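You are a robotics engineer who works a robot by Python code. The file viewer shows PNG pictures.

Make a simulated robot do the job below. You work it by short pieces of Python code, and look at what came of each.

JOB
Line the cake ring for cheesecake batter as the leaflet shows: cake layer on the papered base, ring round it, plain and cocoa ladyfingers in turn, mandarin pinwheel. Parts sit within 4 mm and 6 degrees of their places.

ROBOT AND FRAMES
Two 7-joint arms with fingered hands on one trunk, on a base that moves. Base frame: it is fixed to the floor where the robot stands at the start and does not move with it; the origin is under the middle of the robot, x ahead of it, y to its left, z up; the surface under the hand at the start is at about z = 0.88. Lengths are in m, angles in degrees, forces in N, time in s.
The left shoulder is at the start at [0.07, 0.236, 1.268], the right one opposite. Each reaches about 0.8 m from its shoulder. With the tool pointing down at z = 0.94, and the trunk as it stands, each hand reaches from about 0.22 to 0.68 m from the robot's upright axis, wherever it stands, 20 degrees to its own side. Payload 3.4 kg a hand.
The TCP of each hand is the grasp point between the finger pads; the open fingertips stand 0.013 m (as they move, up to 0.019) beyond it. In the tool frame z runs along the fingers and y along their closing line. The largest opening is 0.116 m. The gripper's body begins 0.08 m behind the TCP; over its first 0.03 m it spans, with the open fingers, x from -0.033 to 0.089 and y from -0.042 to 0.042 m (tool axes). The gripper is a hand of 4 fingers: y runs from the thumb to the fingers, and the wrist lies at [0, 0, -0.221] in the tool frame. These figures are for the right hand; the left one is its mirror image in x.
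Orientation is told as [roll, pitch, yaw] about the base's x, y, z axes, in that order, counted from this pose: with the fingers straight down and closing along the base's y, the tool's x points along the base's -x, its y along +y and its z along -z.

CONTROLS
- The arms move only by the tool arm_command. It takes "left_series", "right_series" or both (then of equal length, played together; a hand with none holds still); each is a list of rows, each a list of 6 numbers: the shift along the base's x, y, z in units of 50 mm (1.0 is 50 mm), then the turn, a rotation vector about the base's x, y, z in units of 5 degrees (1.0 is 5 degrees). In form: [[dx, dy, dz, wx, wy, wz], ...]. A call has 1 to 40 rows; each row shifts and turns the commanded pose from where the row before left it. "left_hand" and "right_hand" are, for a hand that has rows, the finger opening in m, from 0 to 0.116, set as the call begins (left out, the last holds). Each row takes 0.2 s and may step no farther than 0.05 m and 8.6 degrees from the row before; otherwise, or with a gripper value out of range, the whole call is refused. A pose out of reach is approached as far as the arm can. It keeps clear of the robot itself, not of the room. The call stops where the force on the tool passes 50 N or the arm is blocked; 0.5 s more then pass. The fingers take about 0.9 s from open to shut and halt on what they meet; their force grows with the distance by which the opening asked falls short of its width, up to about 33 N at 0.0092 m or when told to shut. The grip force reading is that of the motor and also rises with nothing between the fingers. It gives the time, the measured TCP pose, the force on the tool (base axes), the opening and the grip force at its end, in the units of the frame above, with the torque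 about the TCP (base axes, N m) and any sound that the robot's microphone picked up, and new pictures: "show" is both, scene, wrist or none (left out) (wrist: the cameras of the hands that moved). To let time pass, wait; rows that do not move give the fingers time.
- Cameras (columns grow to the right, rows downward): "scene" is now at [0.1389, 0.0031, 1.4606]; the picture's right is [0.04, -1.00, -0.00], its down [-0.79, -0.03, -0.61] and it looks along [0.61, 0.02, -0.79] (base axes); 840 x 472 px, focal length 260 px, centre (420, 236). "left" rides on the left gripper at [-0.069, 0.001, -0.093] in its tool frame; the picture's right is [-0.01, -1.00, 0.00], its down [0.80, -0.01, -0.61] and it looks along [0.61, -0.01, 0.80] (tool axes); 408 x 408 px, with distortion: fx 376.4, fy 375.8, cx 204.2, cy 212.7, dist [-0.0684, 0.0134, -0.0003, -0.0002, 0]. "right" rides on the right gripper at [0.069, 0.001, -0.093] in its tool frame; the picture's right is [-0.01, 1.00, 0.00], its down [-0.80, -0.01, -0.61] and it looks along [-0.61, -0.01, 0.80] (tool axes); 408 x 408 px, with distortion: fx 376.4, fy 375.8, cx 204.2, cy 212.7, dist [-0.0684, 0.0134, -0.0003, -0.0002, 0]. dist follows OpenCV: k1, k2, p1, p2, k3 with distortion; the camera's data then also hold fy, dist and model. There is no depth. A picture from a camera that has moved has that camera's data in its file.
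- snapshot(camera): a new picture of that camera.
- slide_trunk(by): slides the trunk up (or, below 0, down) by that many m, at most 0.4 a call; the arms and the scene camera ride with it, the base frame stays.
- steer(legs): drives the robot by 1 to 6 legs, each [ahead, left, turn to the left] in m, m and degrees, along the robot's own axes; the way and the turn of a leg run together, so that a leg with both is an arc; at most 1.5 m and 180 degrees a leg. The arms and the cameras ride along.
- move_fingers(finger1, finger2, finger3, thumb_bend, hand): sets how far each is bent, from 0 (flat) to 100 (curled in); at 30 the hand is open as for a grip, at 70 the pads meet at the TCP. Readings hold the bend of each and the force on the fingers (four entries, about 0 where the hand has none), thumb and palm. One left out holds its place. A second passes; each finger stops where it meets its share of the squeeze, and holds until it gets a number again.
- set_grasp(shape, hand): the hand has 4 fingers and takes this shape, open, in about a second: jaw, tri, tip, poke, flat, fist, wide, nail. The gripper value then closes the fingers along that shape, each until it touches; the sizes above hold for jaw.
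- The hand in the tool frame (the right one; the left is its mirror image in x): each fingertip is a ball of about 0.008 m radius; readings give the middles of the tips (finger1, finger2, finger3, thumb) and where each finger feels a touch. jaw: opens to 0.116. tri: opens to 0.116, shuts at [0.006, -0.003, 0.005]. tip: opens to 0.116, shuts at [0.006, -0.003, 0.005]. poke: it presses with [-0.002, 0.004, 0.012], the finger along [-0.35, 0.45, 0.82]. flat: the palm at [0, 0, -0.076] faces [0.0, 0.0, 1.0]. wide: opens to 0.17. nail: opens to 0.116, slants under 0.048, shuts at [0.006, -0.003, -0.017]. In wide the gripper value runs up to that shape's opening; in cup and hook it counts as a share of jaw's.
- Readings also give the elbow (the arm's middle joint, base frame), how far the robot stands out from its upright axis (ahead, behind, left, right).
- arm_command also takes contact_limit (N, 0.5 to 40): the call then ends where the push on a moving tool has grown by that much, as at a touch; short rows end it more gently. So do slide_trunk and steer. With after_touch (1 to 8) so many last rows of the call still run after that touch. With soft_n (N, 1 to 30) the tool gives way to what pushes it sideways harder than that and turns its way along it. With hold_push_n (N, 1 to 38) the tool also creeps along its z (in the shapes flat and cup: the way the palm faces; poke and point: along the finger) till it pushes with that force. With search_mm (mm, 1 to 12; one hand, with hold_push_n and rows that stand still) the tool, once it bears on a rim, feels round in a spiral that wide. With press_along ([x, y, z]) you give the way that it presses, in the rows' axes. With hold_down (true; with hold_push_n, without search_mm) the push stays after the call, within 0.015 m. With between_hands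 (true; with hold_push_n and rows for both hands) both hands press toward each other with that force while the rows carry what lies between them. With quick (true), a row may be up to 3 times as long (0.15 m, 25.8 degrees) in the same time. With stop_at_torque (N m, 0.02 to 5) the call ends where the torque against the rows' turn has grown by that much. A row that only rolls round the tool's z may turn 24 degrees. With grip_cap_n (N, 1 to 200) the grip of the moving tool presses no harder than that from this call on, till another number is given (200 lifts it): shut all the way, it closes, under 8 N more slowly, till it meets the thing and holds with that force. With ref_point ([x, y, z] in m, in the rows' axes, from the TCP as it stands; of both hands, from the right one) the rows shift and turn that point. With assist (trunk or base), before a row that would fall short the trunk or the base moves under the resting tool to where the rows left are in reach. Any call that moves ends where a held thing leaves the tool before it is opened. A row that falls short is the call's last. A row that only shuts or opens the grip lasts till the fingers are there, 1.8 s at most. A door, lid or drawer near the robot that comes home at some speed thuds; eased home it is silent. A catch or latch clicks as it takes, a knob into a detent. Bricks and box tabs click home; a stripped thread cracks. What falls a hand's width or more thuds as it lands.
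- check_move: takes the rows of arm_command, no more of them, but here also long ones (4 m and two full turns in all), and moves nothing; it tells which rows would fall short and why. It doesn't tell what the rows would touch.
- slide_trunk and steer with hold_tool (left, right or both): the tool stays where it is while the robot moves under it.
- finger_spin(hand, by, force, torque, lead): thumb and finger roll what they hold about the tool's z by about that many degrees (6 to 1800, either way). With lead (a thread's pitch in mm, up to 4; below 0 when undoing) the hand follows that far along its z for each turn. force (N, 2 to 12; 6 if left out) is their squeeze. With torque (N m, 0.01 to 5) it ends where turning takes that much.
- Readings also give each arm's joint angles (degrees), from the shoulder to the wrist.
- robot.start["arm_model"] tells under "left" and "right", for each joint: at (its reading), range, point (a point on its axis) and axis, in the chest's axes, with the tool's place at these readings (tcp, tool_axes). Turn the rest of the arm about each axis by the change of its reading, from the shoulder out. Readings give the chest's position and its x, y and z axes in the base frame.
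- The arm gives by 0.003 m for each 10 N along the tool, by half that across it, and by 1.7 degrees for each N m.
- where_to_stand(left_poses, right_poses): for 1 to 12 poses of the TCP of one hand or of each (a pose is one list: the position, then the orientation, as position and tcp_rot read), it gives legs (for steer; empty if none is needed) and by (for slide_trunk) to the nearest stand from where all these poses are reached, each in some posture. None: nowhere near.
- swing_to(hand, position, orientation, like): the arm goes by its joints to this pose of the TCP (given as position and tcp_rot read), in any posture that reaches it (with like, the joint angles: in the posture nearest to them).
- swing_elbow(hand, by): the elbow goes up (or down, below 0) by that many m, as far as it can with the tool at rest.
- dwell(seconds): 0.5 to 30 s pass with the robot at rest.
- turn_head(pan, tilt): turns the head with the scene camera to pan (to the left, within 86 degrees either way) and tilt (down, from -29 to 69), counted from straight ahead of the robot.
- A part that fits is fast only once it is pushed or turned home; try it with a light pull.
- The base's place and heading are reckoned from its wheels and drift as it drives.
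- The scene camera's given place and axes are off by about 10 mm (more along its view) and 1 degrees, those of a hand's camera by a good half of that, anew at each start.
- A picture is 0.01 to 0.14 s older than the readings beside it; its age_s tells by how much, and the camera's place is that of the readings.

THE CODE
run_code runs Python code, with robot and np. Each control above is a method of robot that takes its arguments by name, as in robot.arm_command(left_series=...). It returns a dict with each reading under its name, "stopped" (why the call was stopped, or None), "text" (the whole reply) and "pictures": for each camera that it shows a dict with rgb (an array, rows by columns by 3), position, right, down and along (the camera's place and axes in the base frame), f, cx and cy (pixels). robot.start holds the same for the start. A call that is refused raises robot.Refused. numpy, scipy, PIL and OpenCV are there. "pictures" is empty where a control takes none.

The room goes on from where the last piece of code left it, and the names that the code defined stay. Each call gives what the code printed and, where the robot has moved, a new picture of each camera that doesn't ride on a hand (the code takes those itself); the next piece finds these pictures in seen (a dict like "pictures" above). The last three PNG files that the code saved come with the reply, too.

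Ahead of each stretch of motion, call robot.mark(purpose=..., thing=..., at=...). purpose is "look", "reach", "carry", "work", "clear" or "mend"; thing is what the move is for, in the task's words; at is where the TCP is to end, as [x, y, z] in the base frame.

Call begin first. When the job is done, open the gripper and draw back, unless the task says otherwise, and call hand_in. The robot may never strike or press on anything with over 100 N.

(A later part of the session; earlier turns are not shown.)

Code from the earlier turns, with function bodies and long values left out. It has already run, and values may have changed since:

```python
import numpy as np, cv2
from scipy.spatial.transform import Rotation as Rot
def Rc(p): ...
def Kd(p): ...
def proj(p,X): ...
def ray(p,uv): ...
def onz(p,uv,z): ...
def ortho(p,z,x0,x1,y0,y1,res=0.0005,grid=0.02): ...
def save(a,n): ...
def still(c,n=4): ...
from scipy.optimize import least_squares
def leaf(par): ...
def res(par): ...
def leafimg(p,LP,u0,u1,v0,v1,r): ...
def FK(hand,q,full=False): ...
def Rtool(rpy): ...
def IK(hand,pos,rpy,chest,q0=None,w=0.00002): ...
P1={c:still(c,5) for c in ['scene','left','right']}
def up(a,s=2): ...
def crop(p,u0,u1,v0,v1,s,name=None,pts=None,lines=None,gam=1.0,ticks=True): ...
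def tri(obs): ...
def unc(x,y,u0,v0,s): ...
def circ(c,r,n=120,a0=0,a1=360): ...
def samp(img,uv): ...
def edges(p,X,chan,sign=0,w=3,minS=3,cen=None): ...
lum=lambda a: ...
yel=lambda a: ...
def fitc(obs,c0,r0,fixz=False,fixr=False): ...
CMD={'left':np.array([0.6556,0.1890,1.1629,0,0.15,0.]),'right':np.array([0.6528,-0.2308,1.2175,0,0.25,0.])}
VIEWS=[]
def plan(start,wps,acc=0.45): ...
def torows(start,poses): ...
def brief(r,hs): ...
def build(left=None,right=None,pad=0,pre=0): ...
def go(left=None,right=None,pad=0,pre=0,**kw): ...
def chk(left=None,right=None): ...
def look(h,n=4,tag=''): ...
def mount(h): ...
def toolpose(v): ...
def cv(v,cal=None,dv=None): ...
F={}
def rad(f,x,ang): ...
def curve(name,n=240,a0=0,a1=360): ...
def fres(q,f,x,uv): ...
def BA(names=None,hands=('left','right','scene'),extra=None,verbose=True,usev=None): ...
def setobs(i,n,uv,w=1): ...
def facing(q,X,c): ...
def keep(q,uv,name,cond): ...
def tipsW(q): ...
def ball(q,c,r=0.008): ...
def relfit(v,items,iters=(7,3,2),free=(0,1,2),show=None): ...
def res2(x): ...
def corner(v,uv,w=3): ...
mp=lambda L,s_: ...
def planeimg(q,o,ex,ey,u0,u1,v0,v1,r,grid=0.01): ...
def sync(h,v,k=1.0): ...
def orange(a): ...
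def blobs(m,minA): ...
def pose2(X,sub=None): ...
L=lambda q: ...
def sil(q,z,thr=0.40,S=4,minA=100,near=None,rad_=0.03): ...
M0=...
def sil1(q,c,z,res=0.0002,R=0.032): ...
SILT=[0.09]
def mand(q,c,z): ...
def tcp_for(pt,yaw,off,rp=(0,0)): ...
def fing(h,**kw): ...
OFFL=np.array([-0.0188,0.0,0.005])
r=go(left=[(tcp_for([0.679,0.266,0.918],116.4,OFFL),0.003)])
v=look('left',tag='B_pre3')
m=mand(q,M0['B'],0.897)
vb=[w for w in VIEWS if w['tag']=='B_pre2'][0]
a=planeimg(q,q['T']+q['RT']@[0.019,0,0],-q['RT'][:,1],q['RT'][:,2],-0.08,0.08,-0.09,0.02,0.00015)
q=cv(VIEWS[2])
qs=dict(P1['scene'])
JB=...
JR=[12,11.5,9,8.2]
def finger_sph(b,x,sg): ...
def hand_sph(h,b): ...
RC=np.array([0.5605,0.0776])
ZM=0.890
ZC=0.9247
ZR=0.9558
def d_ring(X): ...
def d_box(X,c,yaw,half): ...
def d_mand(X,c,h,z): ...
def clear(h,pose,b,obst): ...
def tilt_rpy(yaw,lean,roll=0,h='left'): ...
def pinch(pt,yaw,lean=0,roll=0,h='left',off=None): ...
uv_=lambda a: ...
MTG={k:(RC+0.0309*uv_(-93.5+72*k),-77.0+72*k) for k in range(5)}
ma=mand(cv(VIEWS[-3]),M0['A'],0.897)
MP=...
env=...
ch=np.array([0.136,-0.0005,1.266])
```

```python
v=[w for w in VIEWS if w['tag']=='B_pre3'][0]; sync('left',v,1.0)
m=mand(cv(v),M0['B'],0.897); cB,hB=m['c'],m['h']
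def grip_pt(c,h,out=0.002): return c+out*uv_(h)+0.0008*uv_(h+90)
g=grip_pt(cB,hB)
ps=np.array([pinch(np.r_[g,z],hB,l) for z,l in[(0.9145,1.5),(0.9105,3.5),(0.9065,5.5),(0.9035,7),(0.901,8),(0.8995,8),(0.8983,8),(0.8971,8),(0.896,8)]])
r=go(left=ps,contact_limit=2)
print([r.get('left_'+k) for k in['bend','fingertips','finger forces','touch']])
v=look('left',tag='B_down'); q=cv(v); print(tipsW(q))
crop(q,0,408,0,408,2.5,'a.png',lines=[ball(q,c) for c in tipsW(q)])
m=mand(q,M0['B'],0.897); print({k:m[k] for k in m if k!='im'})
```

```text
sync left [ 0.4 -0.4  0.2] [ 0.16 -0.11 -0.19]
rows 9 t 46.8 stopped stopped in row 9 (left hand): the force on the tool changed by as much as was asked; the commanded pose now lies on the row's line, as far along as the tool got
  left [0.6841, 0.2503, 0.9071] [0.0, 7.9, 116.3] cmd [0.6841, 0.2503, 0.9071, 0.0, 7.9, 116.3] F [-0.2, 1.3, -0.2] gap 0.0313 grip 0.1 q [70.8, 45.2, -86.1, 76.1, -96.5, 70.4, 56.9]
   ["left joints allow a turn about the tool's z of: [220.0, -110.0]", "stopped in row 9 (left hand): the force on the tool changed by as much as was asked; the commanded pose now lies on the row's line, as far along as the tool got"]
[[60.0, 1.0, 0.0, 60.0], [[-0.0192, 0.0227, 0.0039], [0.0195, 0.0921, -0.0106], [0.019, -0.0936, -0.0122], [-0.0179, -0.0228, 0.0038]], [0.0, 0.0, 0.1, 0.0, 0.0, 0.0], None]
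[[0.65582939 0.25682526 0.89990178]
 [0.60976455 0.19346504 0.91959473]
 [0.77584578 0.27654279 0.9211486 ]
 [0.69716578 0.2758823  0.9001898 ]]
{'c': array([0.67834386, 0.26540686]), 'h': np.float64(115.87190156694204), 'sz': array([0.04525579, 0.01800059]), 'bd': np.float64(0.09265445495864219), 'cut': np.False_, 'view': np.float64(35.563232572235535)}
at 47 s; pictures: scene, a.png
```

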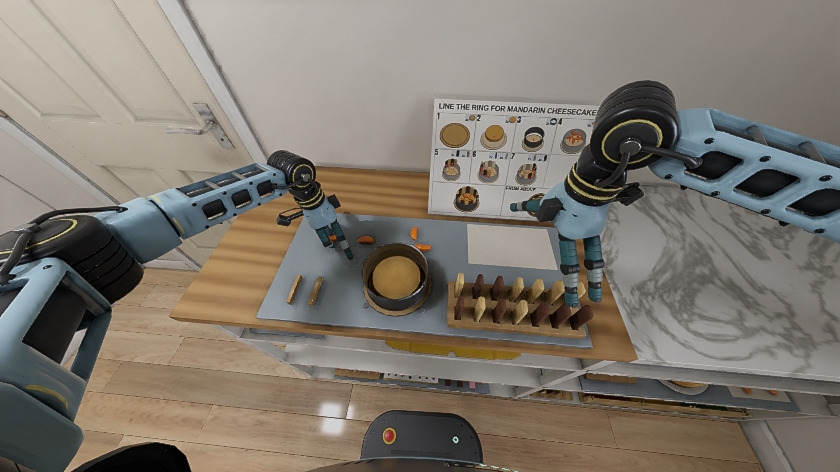

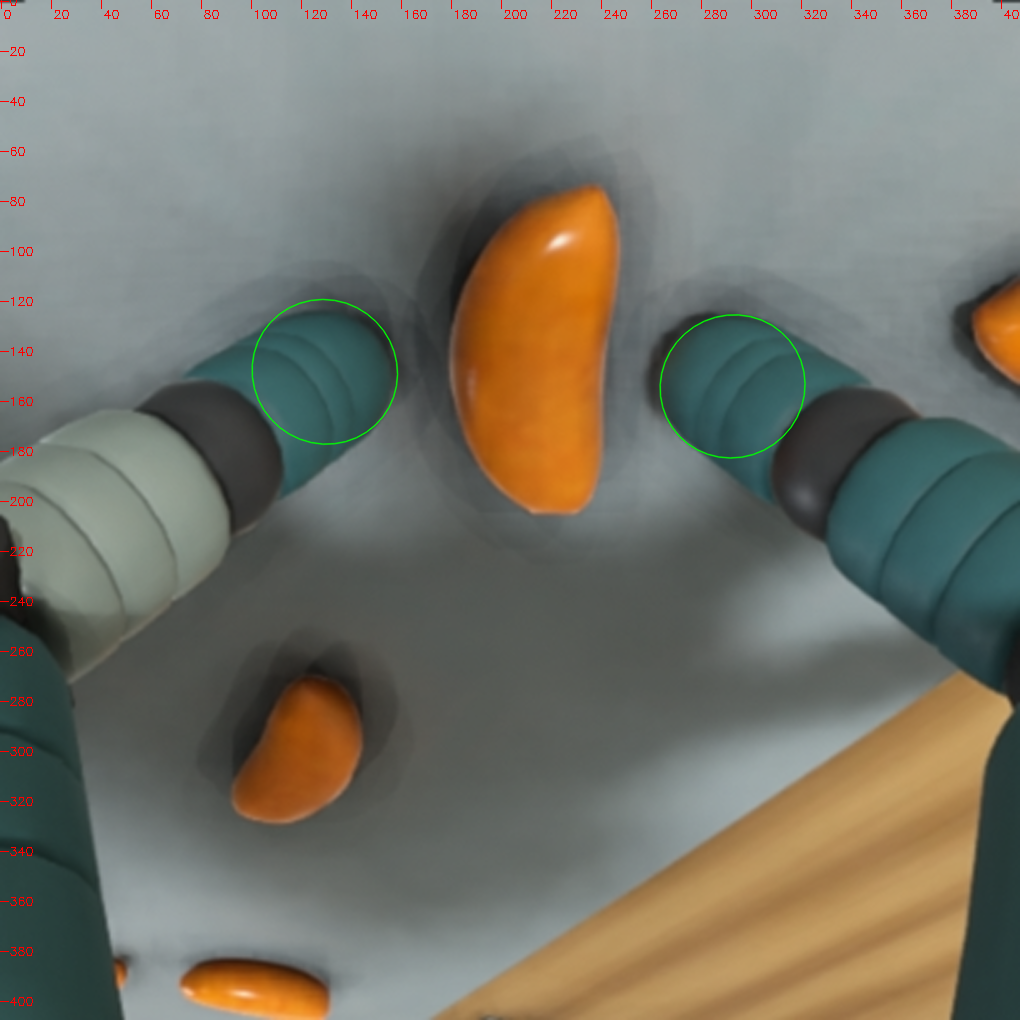

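```python
sync('left',v,0.5)
r=go(left=np.array([CMD['left']]),grip_cap_n=4)
r=fing('left',finger1=70,thumb_bend=70)
v=look('left',tag='B_grip'); q=cv(v); print(tipsW(q)[[0,3]])
crop(q,80,340,40,260,4,'a.png',lines=[ball(q,c) for c in tipsW(q)])
m=mand(q,M0['B'],0.897); print({k:m[k] for k in m if k!='im'})
```

```text
sync left [ 0.3  0.  -0.7] [-0.01  0.04  0.05]
rows 1 t 47.2 stopped None
  left [0.684, 0.2503, 0.9074] [-0.1, 8.0, 116.3] cmd [0.6842, 0.2503, 0.9068, -0.006, 7.9203, 116.3263] F [0.1, 1.1, 0.1] gap 0.0304 grip 0.0 q [70.8, 45.2, -86.1, 76.1, -96.5, 70.4, 56.8]
   ["left joints allow a turn about the tool's z of: [220.0, -110.0]"]
t 48.7 None pos [0.6852, 0.251, 0.9079] F [0.6, 0.1, 0.6] bend [62.0, 0.0, 0.0, 63.0] ff [0.1, 0.0, 0.1, 0.1, 0.8, 0.0] gap 0.024 grip 0.3 
   tips [[-0.0191, 0.0201, 0.0044], [0.0195, 0.0921, -0.0106], [0.0182, -0.0958, -0.0147], [-0.0168, -0.0199, 0.0053]] touch [None, None, None, [-0.0234, -0.0215, 0.0148]]
[[0.6585428  0.25852179 0.90087042]
 [0.69545229 0.27412796 0.90038372]]
{'c': array([0.6790713 , 0.26573522]), 'h': np.float64(115.94349920087825), 'sz': array([0.04594221, 0.01787631]), 'bd': np.float64(0.08620269784286604), 'cut': np.False_, 'view': np.float64(35.37558609723628)}
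at 49 s; pictures: scene, a.png
```

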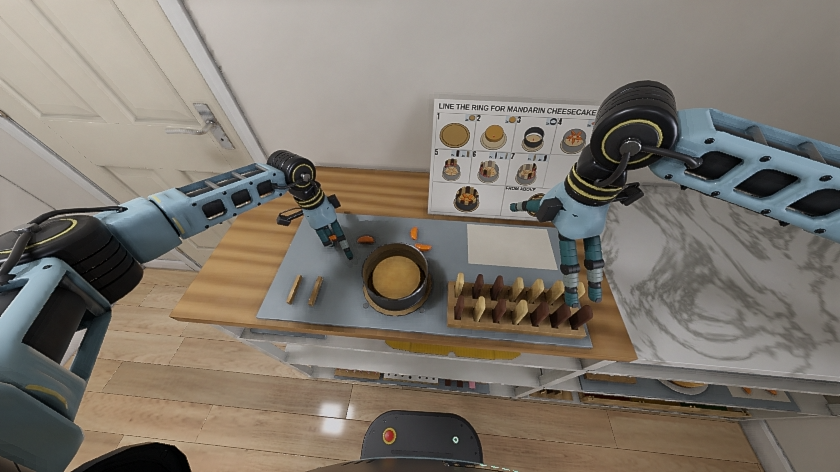

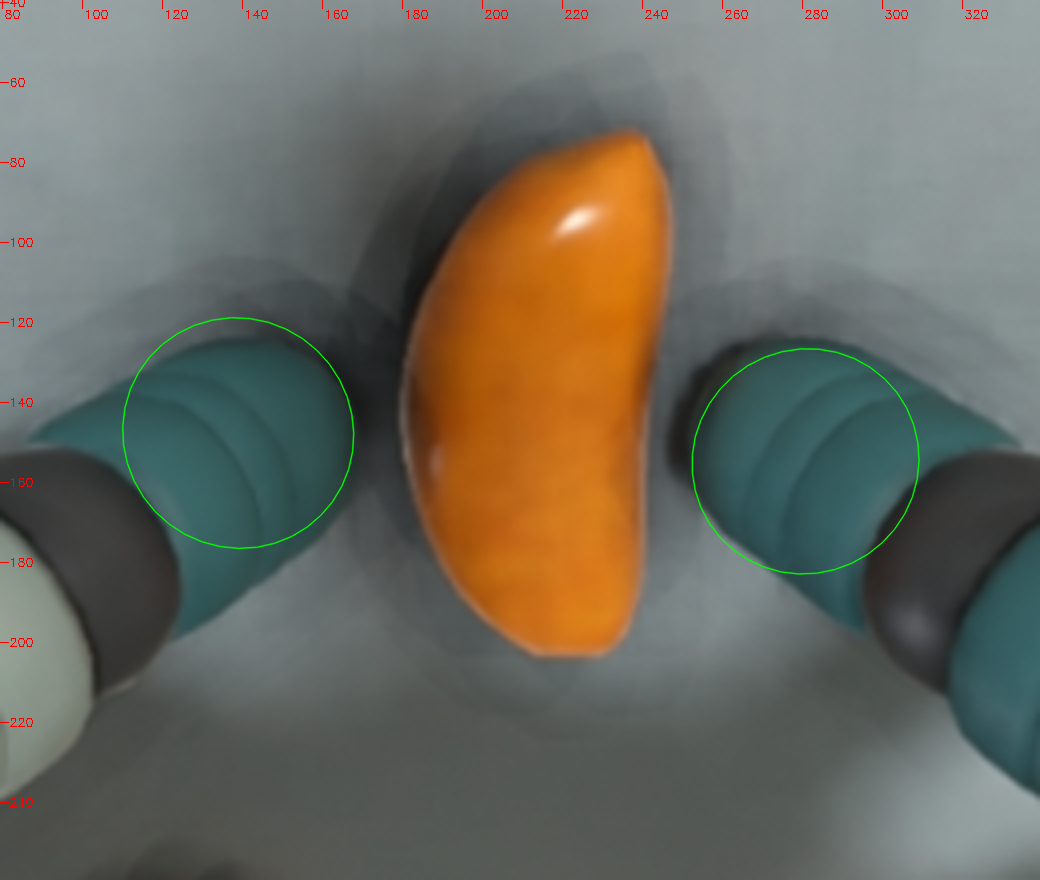

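```python
c=CMD['left'].copy(); c[2]+=0.0005
r=go(left=np.array([c]*6))
print([r.get('left_'+k) for k in['bend','fingertips','finger forces','touch']])
v=look('left',tag='B_grip'); q=cv(v); print(tipsW(q)[[0,3]])
crop(q,80,340,40,260,4,'a.png',lines=[ball(q,c) for c in tipsW(q)])
m=mand(q,M0['B'],0.897); print({k:m[k] for k in m if k!='im'})
```

```text
rows 6 t 50.6 stopped None
  left [0.6852, 0.251, 0.9079] [-0.1, 7.9, 116.3] cmd [0.6842, 0.2503, 0.9073, -0.006, 7.9203, 116.3263] F [0.6, 0.0, 1.1] gap 0.0196 grip 0.9 q [70.8, 45.2, -86.1, 76.1, -96.6, 70.4, 56.9]
   ["left joints allow a turn about the tool's z of: [220.0, -110.0]"]
[[65.0, 0.0, 0.0, 63.0], [[-0.0198, 0.0146, 0.0037], [0.0195, 0.0921, -0.0106], [0.0182, -0.0958, -0.0147], [-0.018, -0.0189, 0.0047]], [0.0, 0.0, 0.1, 0.1, 0.8, 0.0], [None, None, None, [-0.0226, -0.0207, 0.0147]]]
[[0.6631189  0.26167312 0.90147693]
 [0.69399043 0.2748257  0.90080761]]
{'c': array([0.6803118, 0.2661937]), 'h': np.float64(115.6944023122824), 'sz': array([0.04600279, 0.01778752]), 'bd': np.float64(0.08520463913599195), 'cut': np.False_, 'view': np.float64(35.47217919896457)}
at 51 s; pictures: scene, a.png
```

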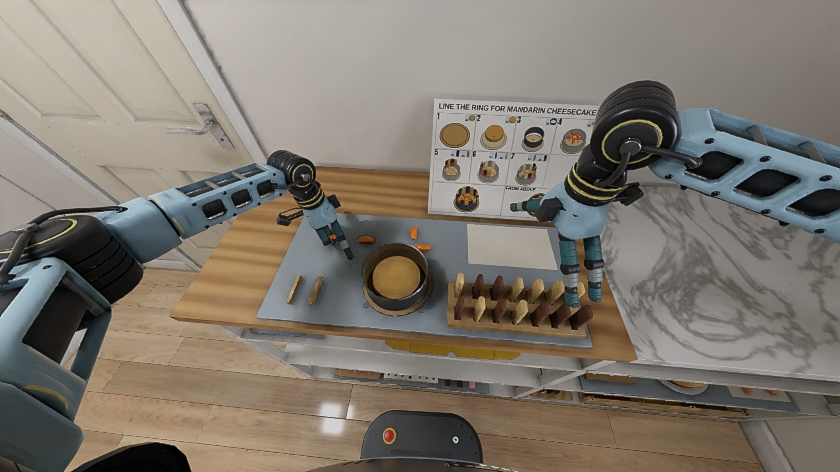

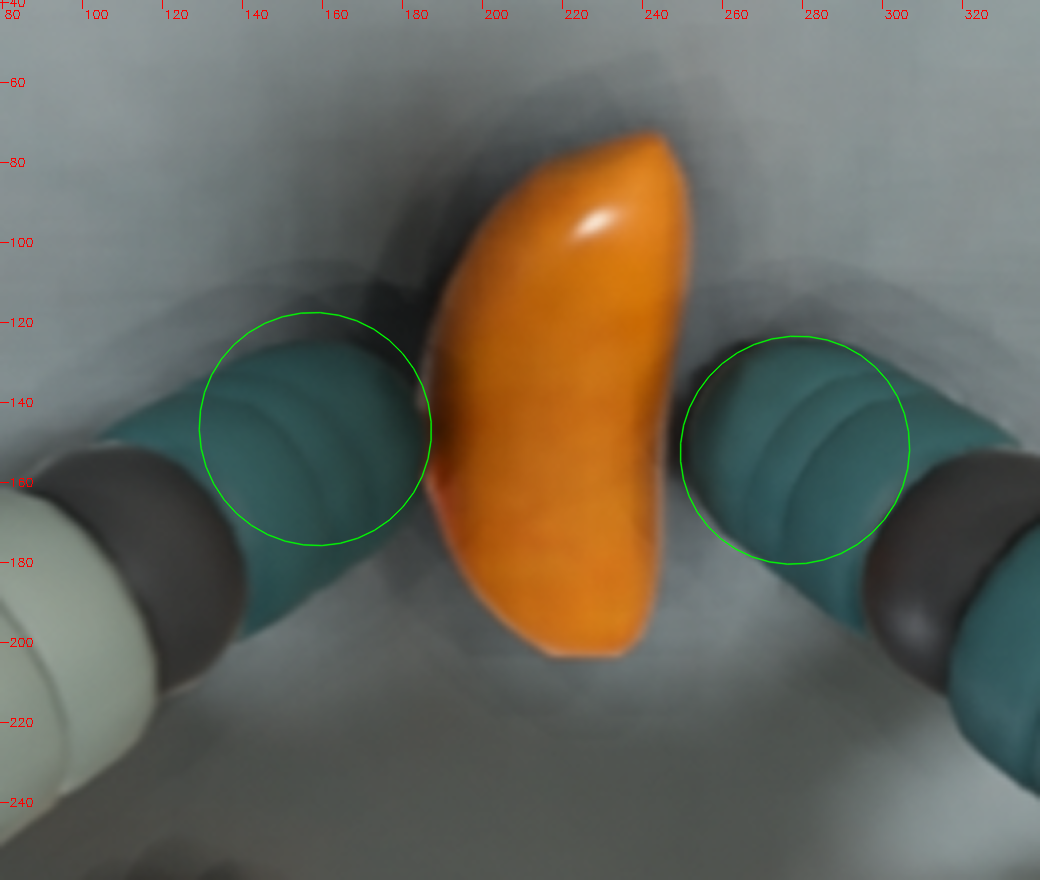

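```python
r=fing('left',finger1=85,thumb_bend=85)
v=look('left',tag='B_grip'); q=cv(v); print(tipsW(q)[[0,3]])
crop(q,80,340,40,260,4,'a.png',lines=[ball(q,c) for c in tipsW(q)])
m=mand(q,M0['B'],0.897); print({k:m[k] for k in m if k!='im'})
```

```text
t 51.9 None pos [0.6851, 0.251, 0.9077] F [0.4, -0.1, 0.4] bend [67.0, 0.0, 0.0, 64.0] ff [1.7, 0.1, 0.0, 0.0, 1.7, 0.1] gap 0.0149 grip 1.8 
   tips [[-0.0186, 0.0137, 0.0037], [0.0195, 0.0921, -0.0106], [0.0182, -0.0958, -0.0147], [-0.0177, -0.0173, 0.005]] touch [[-0.0184, 0.0055, 0.0053], None, None, [-0.0188, -0.0113, 0.008]]
[[0.66438813 0.26098422 0.90145923]
 [0.69264245 0.27378934 0.90035378]]
{'c': array([0.68088721, 0.26640616]), 'h': np.float64(116.42380294573812), 'sz': array([0.04667918, 0.017275  ]), 'bd': np.float64(0.07973499791582693), 'cut': np.False_, 'view': np.float64(35.59103897552214)}
at 52 s; pictures: scene, a.png
```

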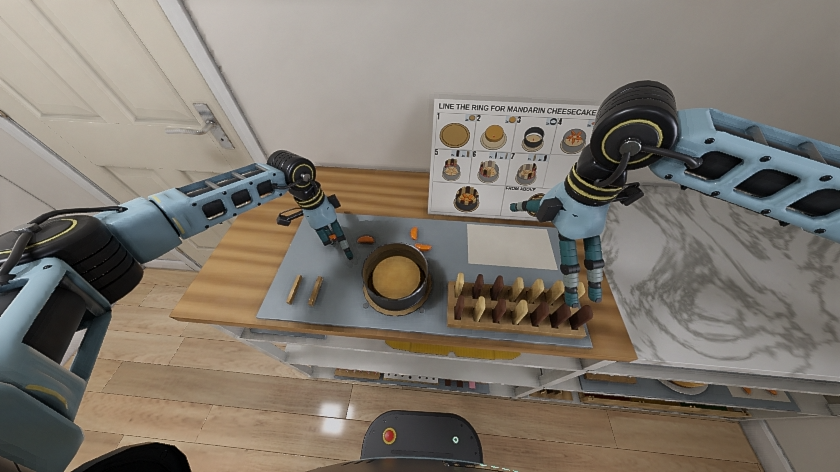

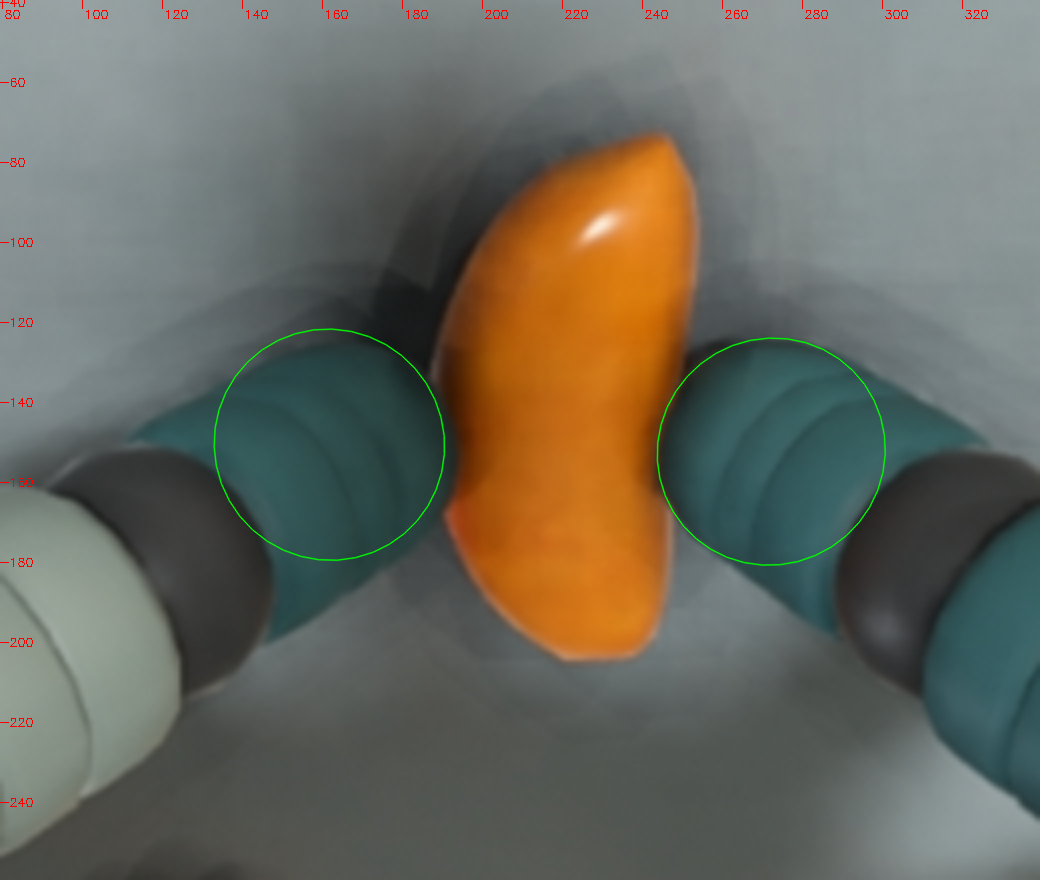

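```python
def inhand(q,z=None):
    tp=tipsW(q)[[0,3]].mean(0); z=(q['T']+q['RT']@OFFL)[2]-0.0035 if z is None else z
    m=mand(q,tp,z)
    return m,q['RT'].T@(np.r_[m['c'],z]-q['T']),m['h']-np.degrees(np.arctan2(-q['RT'][1,0],-q['RT'][0,0]))
def pathclear(h,ps,b,ob):
    return min((clear(h,P,b,ob)[0]+(i,) for i,P in enumerate(ps)))
m,offM,dh=inhand(q,0.897); dh=(dh+180)%360-180; print(offM,dh)
sync('left',v,0.5)
k=3; cT,hT=MTG[k]; LEAN,ROLL=8,2
Pg=CMD['left'].copy()
up1=Pg+[0,0,0.016,0,0,0]; up2=Pg+[-0.008,-0.012,0.082,0,0,0]
Pt=lambda z:pinch(np.r_[cT,z],hT-dh,LEAN,ROLL,off=offM)
print(clear('left',Pt(ZC+0.007),[63,0,0,63],env),clear('left',pinch(np.r_[cT,ZC+0.007],hT-dh,LEAN,-ROLL,off=offM),[63,0,0,63],env))
W=[(up1,0.008,0.0),(up2,0.03,0.03),(Pt(0.985),0.04,0.022),(Pt(0.943),0.018)]
print(pathclear('left',plan(CMD['left'],W),[66,0,0,64],env))
```

```text
[-0.01677157 -0.00348062  0.00849116] 0.06925507871051195
sync left [0.4 0.7 0.5] [-0.1   0.06  0.02]
[(4.9, 'th', 'ring'), (6.6, 'f2', 'ring'), (11.7, 'f3', 'ring'), (13.9, 'f1', 'ring')] [(3.7, 'f2', 'ring'), (7.5, 'th', 'ring'), (11.2, 'f1', 'ring'), (13.8, 'f3', 'ring')]
(11.6, 'th', 'ring', 11)
at 52 s; pictures: none, as the robot has not moved
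```

```python
robot.mark(purpose="carry",thing="mandarin",at=[float(x) for x in Pt(ZC+0.007)[:3]])
r=go(left=W)
print([r.get('left_'+k) for k in['bend','fingertips','finger forces','touch']])
v=look('left',tag='B_over'); q=cv(v)
crop(q,0,408,0,408,2.5,'a.png',lines=[proj(q,curve(k_)) for k_ in['C','R']])
m2,offM2,dh2=inhand(q); print(offM2,dh2,m2['sz']); save(m2['im'],'b.png')
```

```text
rows 12 t 54.9 stopped None
  left [0.555, 0.091, 0.9554] [1.8, 7.7, 139.1] cmd [0.5534, 0.0911, 0.9539, 2.0, 8.0, 138.9307] F [0.0, 0.4, -0.8] gap 0.0144 grip 1.2 q [73.7, 41.7, -88.7, 113.4, -107.7, 78.4, 121.5]
   ["left joints allow a turn about the tool's z of: [290.0, -50.0]"]
[[68.0, 0.0, 0.0, 64.0], [[-0.0195, 0.0121, 0.0027], [0.0195, 0.0921, -0.0106], [0.0182, -0.0958, -0.0147], [-0.0177, -0.0173, 0.005]], [1.3, 0.0, 0.1, 0.1, 1.1, 0.0], [[-0.0173, 0.0061, 0.0049], None, None, [-0.0188, -0.0114, 0.0073]]]
[-0.00473664 -0.00408577  0.01034328] -181.0133490242745 [0.06692292 0.02789942]
at 55 s; pictures: scene, a.png, b.png
```

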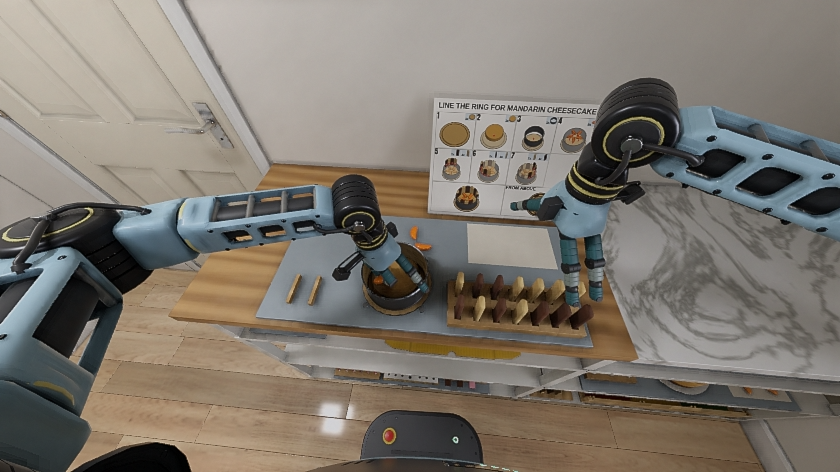

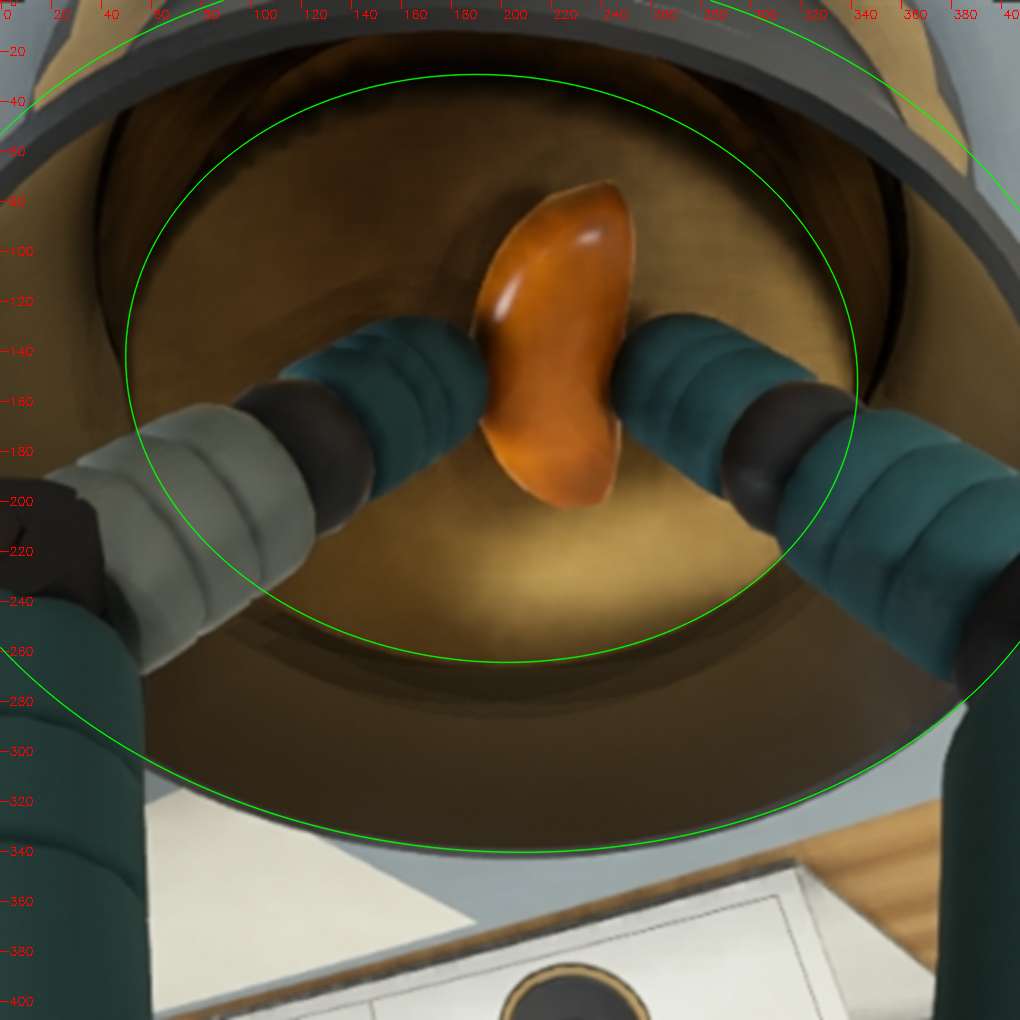

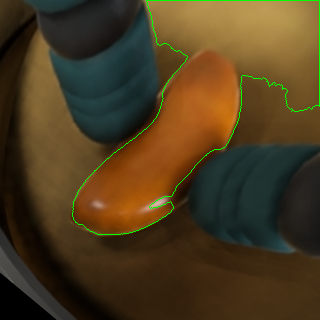

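```python
def notfinger(q,e):
    a=cv2.dilate((((q['rgb'][...,1].astype(int)-q['rgb'][...,0])>6)&(q['rgb'].sum(2)<330)).astype(np.uint8),np.ones((13,13),np.uint8))
    return a[e[:,1].round().astype(int),e[:,0].round().astype(int)]==0
def ringfit(v,free=(0,1,2)):
    far=lambda n,t:(lambda q,e:(facing(q,onz(q,e,F[n]['x'][2]),F[n]['x'])<t)&notfinger(q,e))
    return relfit(v,[('R',lum,1,10,far('R',-0.05)),('C',yel,-1,4,far('C',-0.15)),('skirt',yel,-1,8,lambda q,e:facing(q,onz(q,e,F['skirt']['x'][2]),F['skirt']['x'])>-0.3)],iters=(5,3,2),free=free)
E=ringfit(v); q=cv(v)
crop(q,0,408,0,408,2.5,'a.png',lines=[proj(q,curve(k_)) for k_ in['C','R','skirt']],pts=np.vstack(E),gam=0.7)
SILT[0]=0.22
m2,offM2,dh2=inhand(q); print(offM2,dh2,m2['sz']); save(m2['im'],'b.png')
print(q['T']+q['RT']@offM,cT,q['T']-CMD['left'][:3])
```

```text
dv [-0.1   1.54 -0.65] n [162, 157, 51] med 0.43
[-0.01719222 -0.0034347   0.00864895] -0.06958833977444101 [0.04692801 0.01660434]
[0.54490266 0.10434963 0.94418115] [0.54389744 0.1036608 ] [0.00104609 0.00067115 0.00112465]
at 55 s; pictures: a.png, b.png
```

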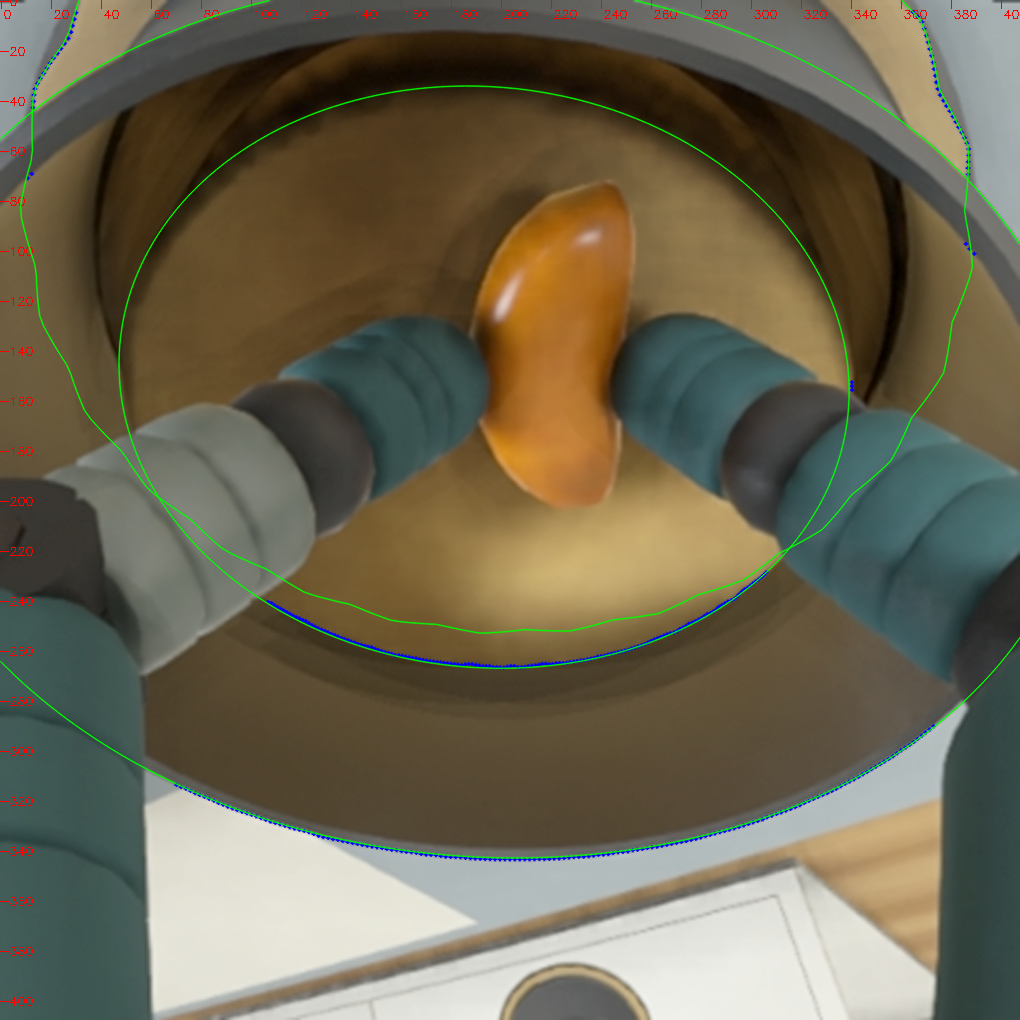

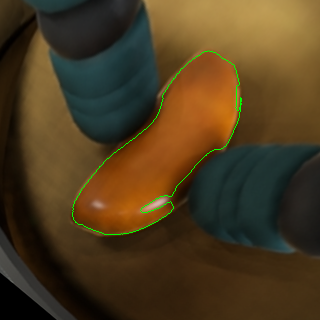

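```python
def descend(h,P1,hs,blend=2):
    """rows from the commanded pose to P1, at the heights hs over P1; the side error goes in the first rows"""
    d=CMD[h]-P1; out=[]
    for i,z in enumerate(hs):
        P=P1+d*max(0,1-(i+1)/blend); P[2]=P1[2]+z; out.append(P)
    return np.array(out)
sync('left',v,1.0)
r=go(left=descend('left',Pt(ZC+0.0068),[0.008,0.0045,0.002,0.0005,-0.0005]),contact_limit=2.5)
print([r.get('left_'+k) for k in['bend','fingertips','finger forces','touch']])
v=look('left',tag='B_set'); E=ringfit(v); q=cv(v); print(q['T']+q['RT']@offM,cT)
crop(q,0,408,0,408,2.5,'a.png',lines=[proj(q,curve(k_)) for k_ in['C','R','skirt']],gam=0.7)
```

```text
sync left [1.  0.7 1.1] [-0.21 -0.17  0.17]
rows 5 t 56.7 stopped stopped in row 5 (left hand): the force on the tool changed by as much as was asked; the commanded pose now lies on the row's line, as far along as the tool got
  left [0.5536, 0.0908, 0.9431] [2.1, 8.1, 139.1] cmd [0.5536, 0.0908, 0.9431, 2.1, 8.1, 139.1] F [-0.1, 1.2, 1.4] gap 0.014 grip 2.3 q [72.2, 41.7, -89.4, 112.9, -109.1, 76.8, 121.3]
   ["left joints allow a turn about the tool's z of: [290.0, -50.0]", "stopped in row 5 (left hand): the force on the tool changed by as much as was asked; the commanded pose now lies on the row's line, as far along as the tool got"]
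[[67.0, 0.0, 0.0, 64.0], [[-0.0195, 0.0121, 0.0027], [0.0195, 0.0921, -0.0106], [0.0182, -0.0958, -0.0147], [-0.0177, -0.0173, 0.005]], [2.0, 0.0, 0.0, 0.1, 2.3, 0.0], [[-0.0184, 0.0065, 0.0047], None, None, [-0.0193, -0.012, 0.0081]]]
dv [-1.01  1.05 -1.04] n [148, 176, 63] med 0.53
[0.54347877 0.10374854 0.93148361] [0.54389744 0.1036608 ]
at 57 s; pictures: scene, a.png
```

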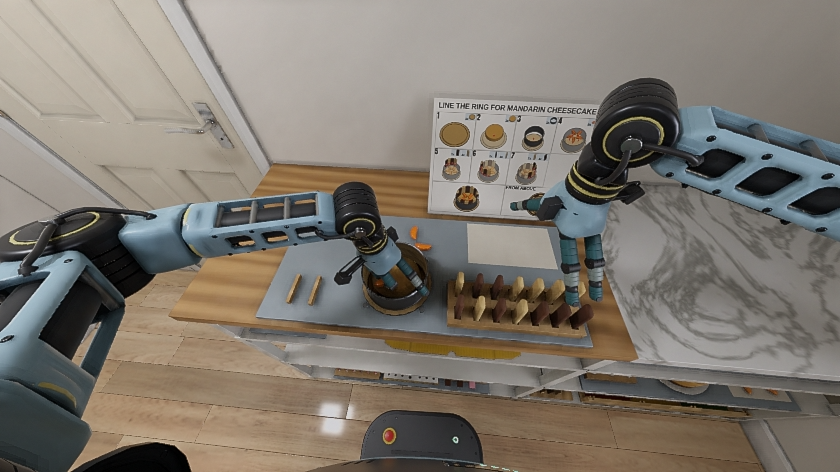

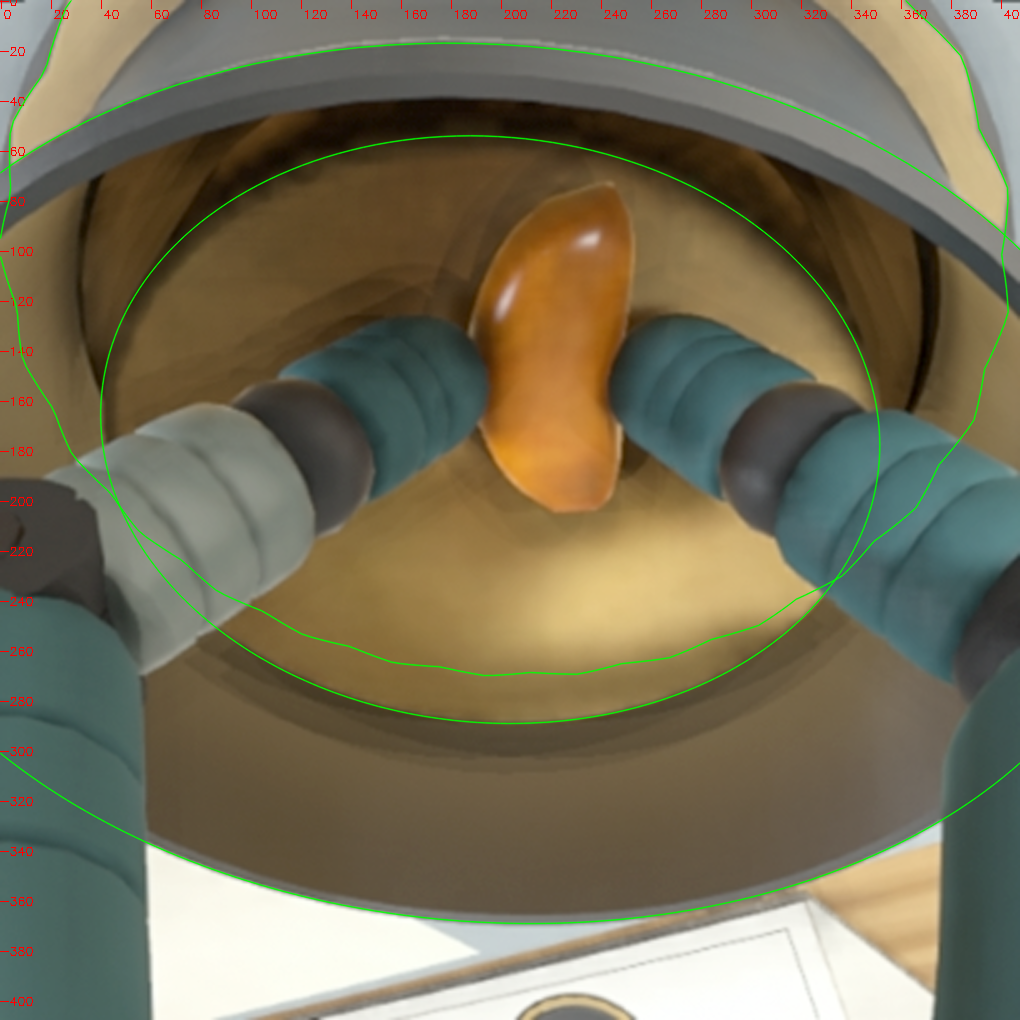

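```python
sync('left',v,1.0)
robot.mark(purpose="clear",thing="mandarin",at=[float(x) for x in CMD['left'][:3]+[0,0,0.05]])
r=fing('left',finger1=62,thumb_bend=61)
v=look('left',tag='B_rel'); E=ringfit(v); q=cv(v)
crop(q,80,340,40,260,4,'a.png',gam=0.7)
m=mand(q,cT,ZC+0.0068); print(m['c']-cT,m['h']-hT,m['sz'])
```

```text
sync left [-0.6  0.5 -0.7] [0.03 0.03 0.04]
t 58.1 None pos [0.5536, 0.0906, 0.9433] F [-1.2, -0.6, 1.8] bend [65.0, 0.0, 0.0, 61.0] ff [0.0, 0.0, 0.0, 0.1, 1.8, 0.1] gap 0.0239 grip 1.1 
   tips [[-0.0189, 0.016, 0.0032], [0.0195, 0.0921, -0.0106], [0.0182, -0.0958, -0.0147], [-0.0187, -0.0222, 0.0049]] touch [None, None, None, [-0.0232, -0.0241, 0.0138]]
dv [-1.12  0.93 -1.  ] n [156, 183, 62] med 0.52
[0.00050002 0.00027864] 1.6839281723008241 [0.04598524 0.01817538]
at 58 s; pictures: scene, a.png
```

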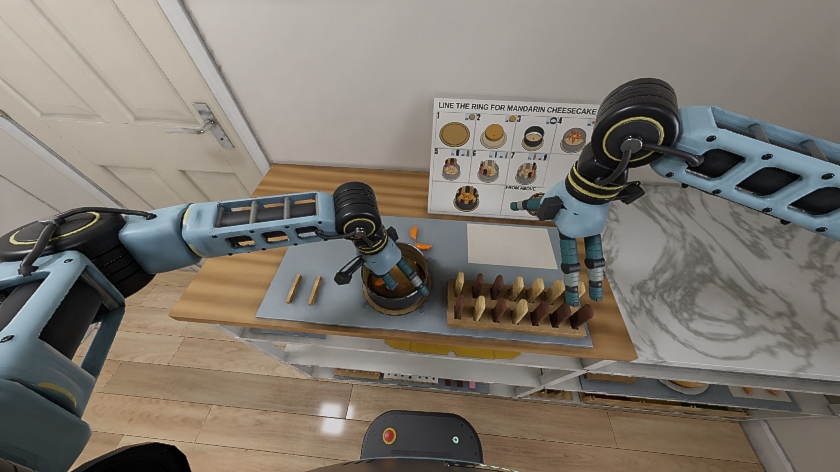

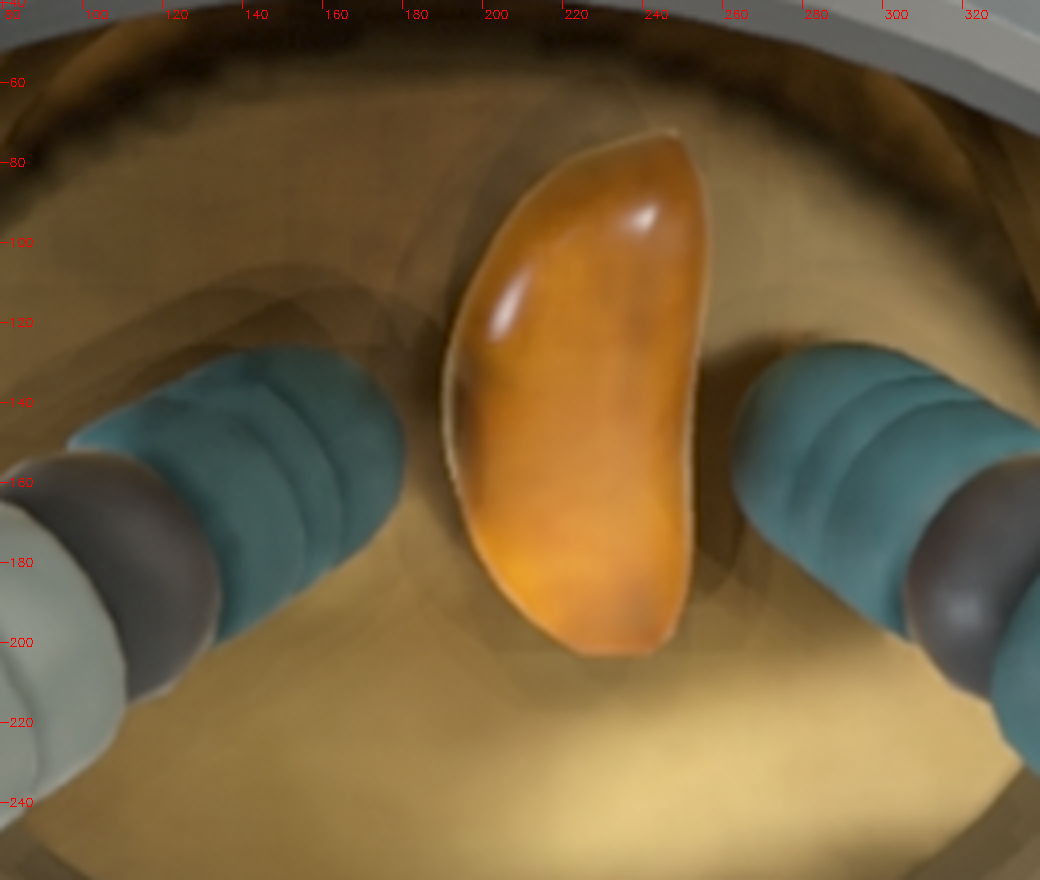

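```python
def cakeoff(v,E):
    q=cv(v); x=F['C']['x']
    s=least_squares(lambda d:fres(q,F['C'],x+[d[0],d[1],0,0],E[1]),[0,0],x_scale=0.001,loss='soft_l1',f_scale=0.4); return np.round(s.x*1000,2)
print('cake',cakeoff(v,E))
PLACED={3:(m['c'],m['h'])}
env['rack']=lambda X:d_box(X,np.array([0.504,-0.193,0.903]),-2.6,np.array([0.05,0.15,0.013]))
env['lady']=lambda X:d_box(X,np.array([0.504,-0.193,0.93]),-2.6,np.array([0.04,0.135,0.045]))
obE=dict(env); obE['D']=lambda X:d_mand(X,*MP['D'],0.897)
c,h=MP['E']; yE=h+21
Pn=lambda z:pinch(np.r_[c,z],yE,0)
P=CMD['left'].copy()
W=[(P+[0,0,0.012,0,0,0],0.012,0),(P+[0,0,0.052,0,0,0],0.025,0.02),(Pn(0.985),0.04,0.025),(Pn(0.925),0.025)]
ps=plan(P,W); print(pathclear('left',ps,[62,0,0,61],obE),[clear('left',Pn(z),[62,0,0,61],obE)[:3] for z in[0.925,0.91,0.901]])
robot.mark(purpose="reach",thing="mandarin",at=[float(x) for x in Pn(0.901)[:3]])
r=go(left=W,grip_cap_n=6)
print([r.get('left_'+k) for k in['bend','fingertips','finger forces','touch']])
v=look('left',tag='E_pre'); q=cv(v); SILT[0]=0.12
crop(q,0,408,0,408,2.5,'a.png',lines=[proj(q,curve(k_)) for k_ in['R','skirt']])
m=mand(q,c,0.897); print({k:m[k] for k in m if k!='im'})
```

```text
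cake [-0.25  0.76]
(7.8, 'f1', 'ring', 9) [[(7.8, 'f1', 'ring'), (21.1, 'th', 'D'), (26.7, 'f2', 'rack')], [(4.8, 'f1', 'ring'), (10.0, 'th', 'D'), (16.3, 'f2', 'rack')], [(4.8, 'f1', 'ring'), (5.9, 'th', 'D'), (12.9, 'f2', 'rack')]]
rows 10 t 61.5 stopped None
  left [0.6678, 0.0038, 0.9299] [0.0, 0.1, 103.6] cmd [0.6671, 0.0023, 0.93, 0.0, 0.0, 103.8] F [-0.9, -0.2, -0.3] gap 0.0252 grip 0.0 q [76.5, 5.3, -90.5, 59.1, -100.8, 81.3, 68.2]
   ["left joints allow a turn about the tool's z of: [240.0, -100.0]"]
[[62.0, 0.0, 0.0, 62.0], [[-0.019, 0.0186, 0.0044], [0.0195, 0.0921, -0.0106], [0.0182, -0.0958, -0.0147], [-0.0187, -0.021, 0.0042]], [0.1, 0.1, 0.0, 0.1, 0.1, 0.0], None]
{'c': array([0.66258739, 0.02005766]), 'h': np.float64(82.31220060893317), 'sz': array([0.04476069, 0.01844229]), 'bd': np.float64(0.11246784439460143), 'cut': np.False_, 'view': np.float64(22.602449102851537)}
at 61 s; pictures: scene, a.png
```

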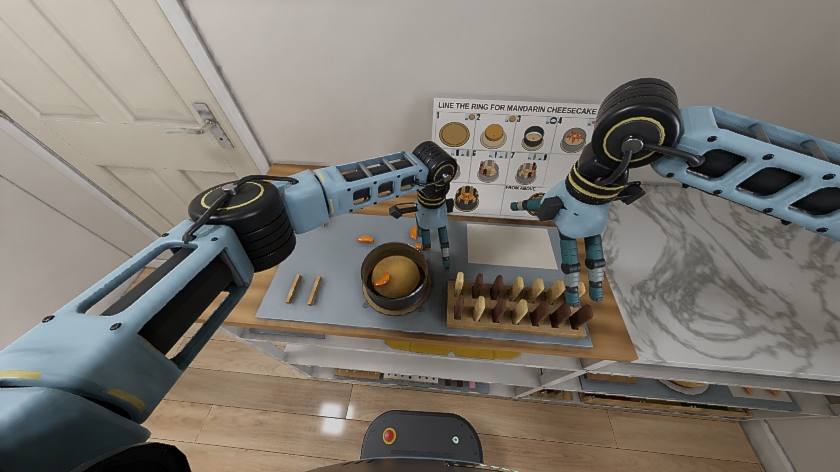

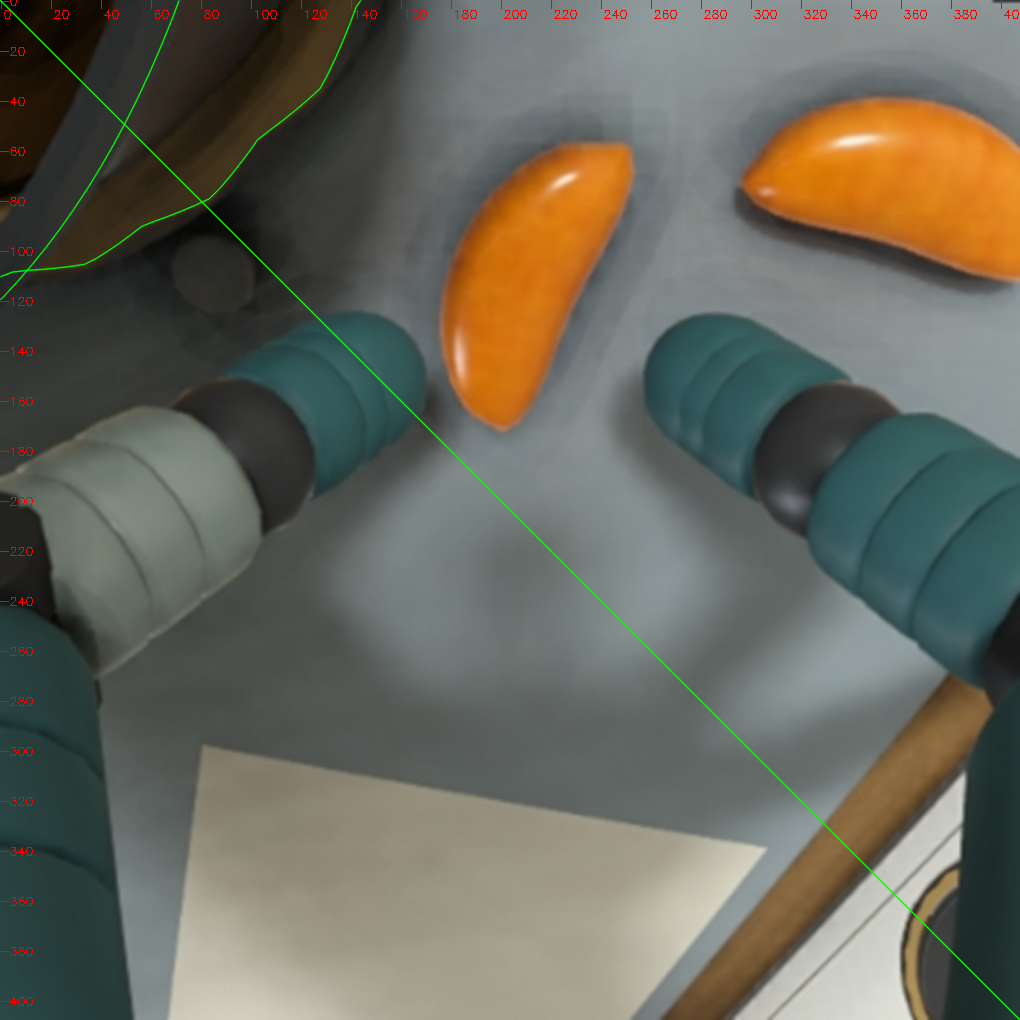

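```python
sync('left',v,1.0)
c,h=m['c'],m['h']; g=c+0.001*uv_(h)+0.0005*uv_(h+90)
P1_=pinch(np.r_[g,0.9005],yE,0,off=np.array([-0.0188,-0.001,0.005]))
r=go(left=descend('left',P1_,[0.0195,0.0145,0.0095,0.005,0.002,0.0]),contact_limit=2.5)
if not r['stopped']:
    r=fing('left',finger1=80,thumb_bend=80)
v=look('left',tag='E_grip'); q=cv(v); print(tipsW(q)[[0,3]])
crop(q,80,340,40,260,4,'a.png')
m,offM,dh=inhand(q,0.897); dh=(dh+180)%360-180; print(offM,dh,m['sz'])
```

```text
sync left [ 0.1  0.7 -0.9] [-0.01  0.15 -0.21]
rows 6 t 63.1 stopped None
  left [0.667, 0.0022, 0.9061] [0.0, 0.1, 103.6] cmd [0.6657, 0.0026, 0.9055, 0.0, 0.0, 103.8] F [-0.2, 0.2, -0.1] gap 0.0252 grip 0.2 q [74.5, 4.1, -91.5, 56.6, -101.7, 79.1, 67.4]
   ["left joints allow a turn about the tool's z of: [240.0, -110.0]"]
t 64.4 None pos [0.6668, 0.002, 0.9064] F [0.8, -0.7, 1.9] bend [65.0, 0.0, 0.0, 67.0] ff [2.4, 0.0, 0.0, 0.0, 2.8, 0.1] gap 0.0093 grip 2.7 
   tips [[-0.0191, 0.0167, 0.0029], [0.0195, 0.0921, -0.0106], [0.0182, -0.0958, -0.0147], [-0.0178, -0.0096, 0.0024]] touch [[-0.0185, 0.0091, 0.0062], None, None, [-0.0187, -0.0055, 0.0075]]
[[0.64588357 0.01592508 0.90473958]
 [0.67175151 0.02084481 0.90526445]]
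[-0.02008402  0.00079259  0.01065045] -14.401815839496578 [0.04742256 0.01671844]
at 64 s; pictures: scene, a.png
```

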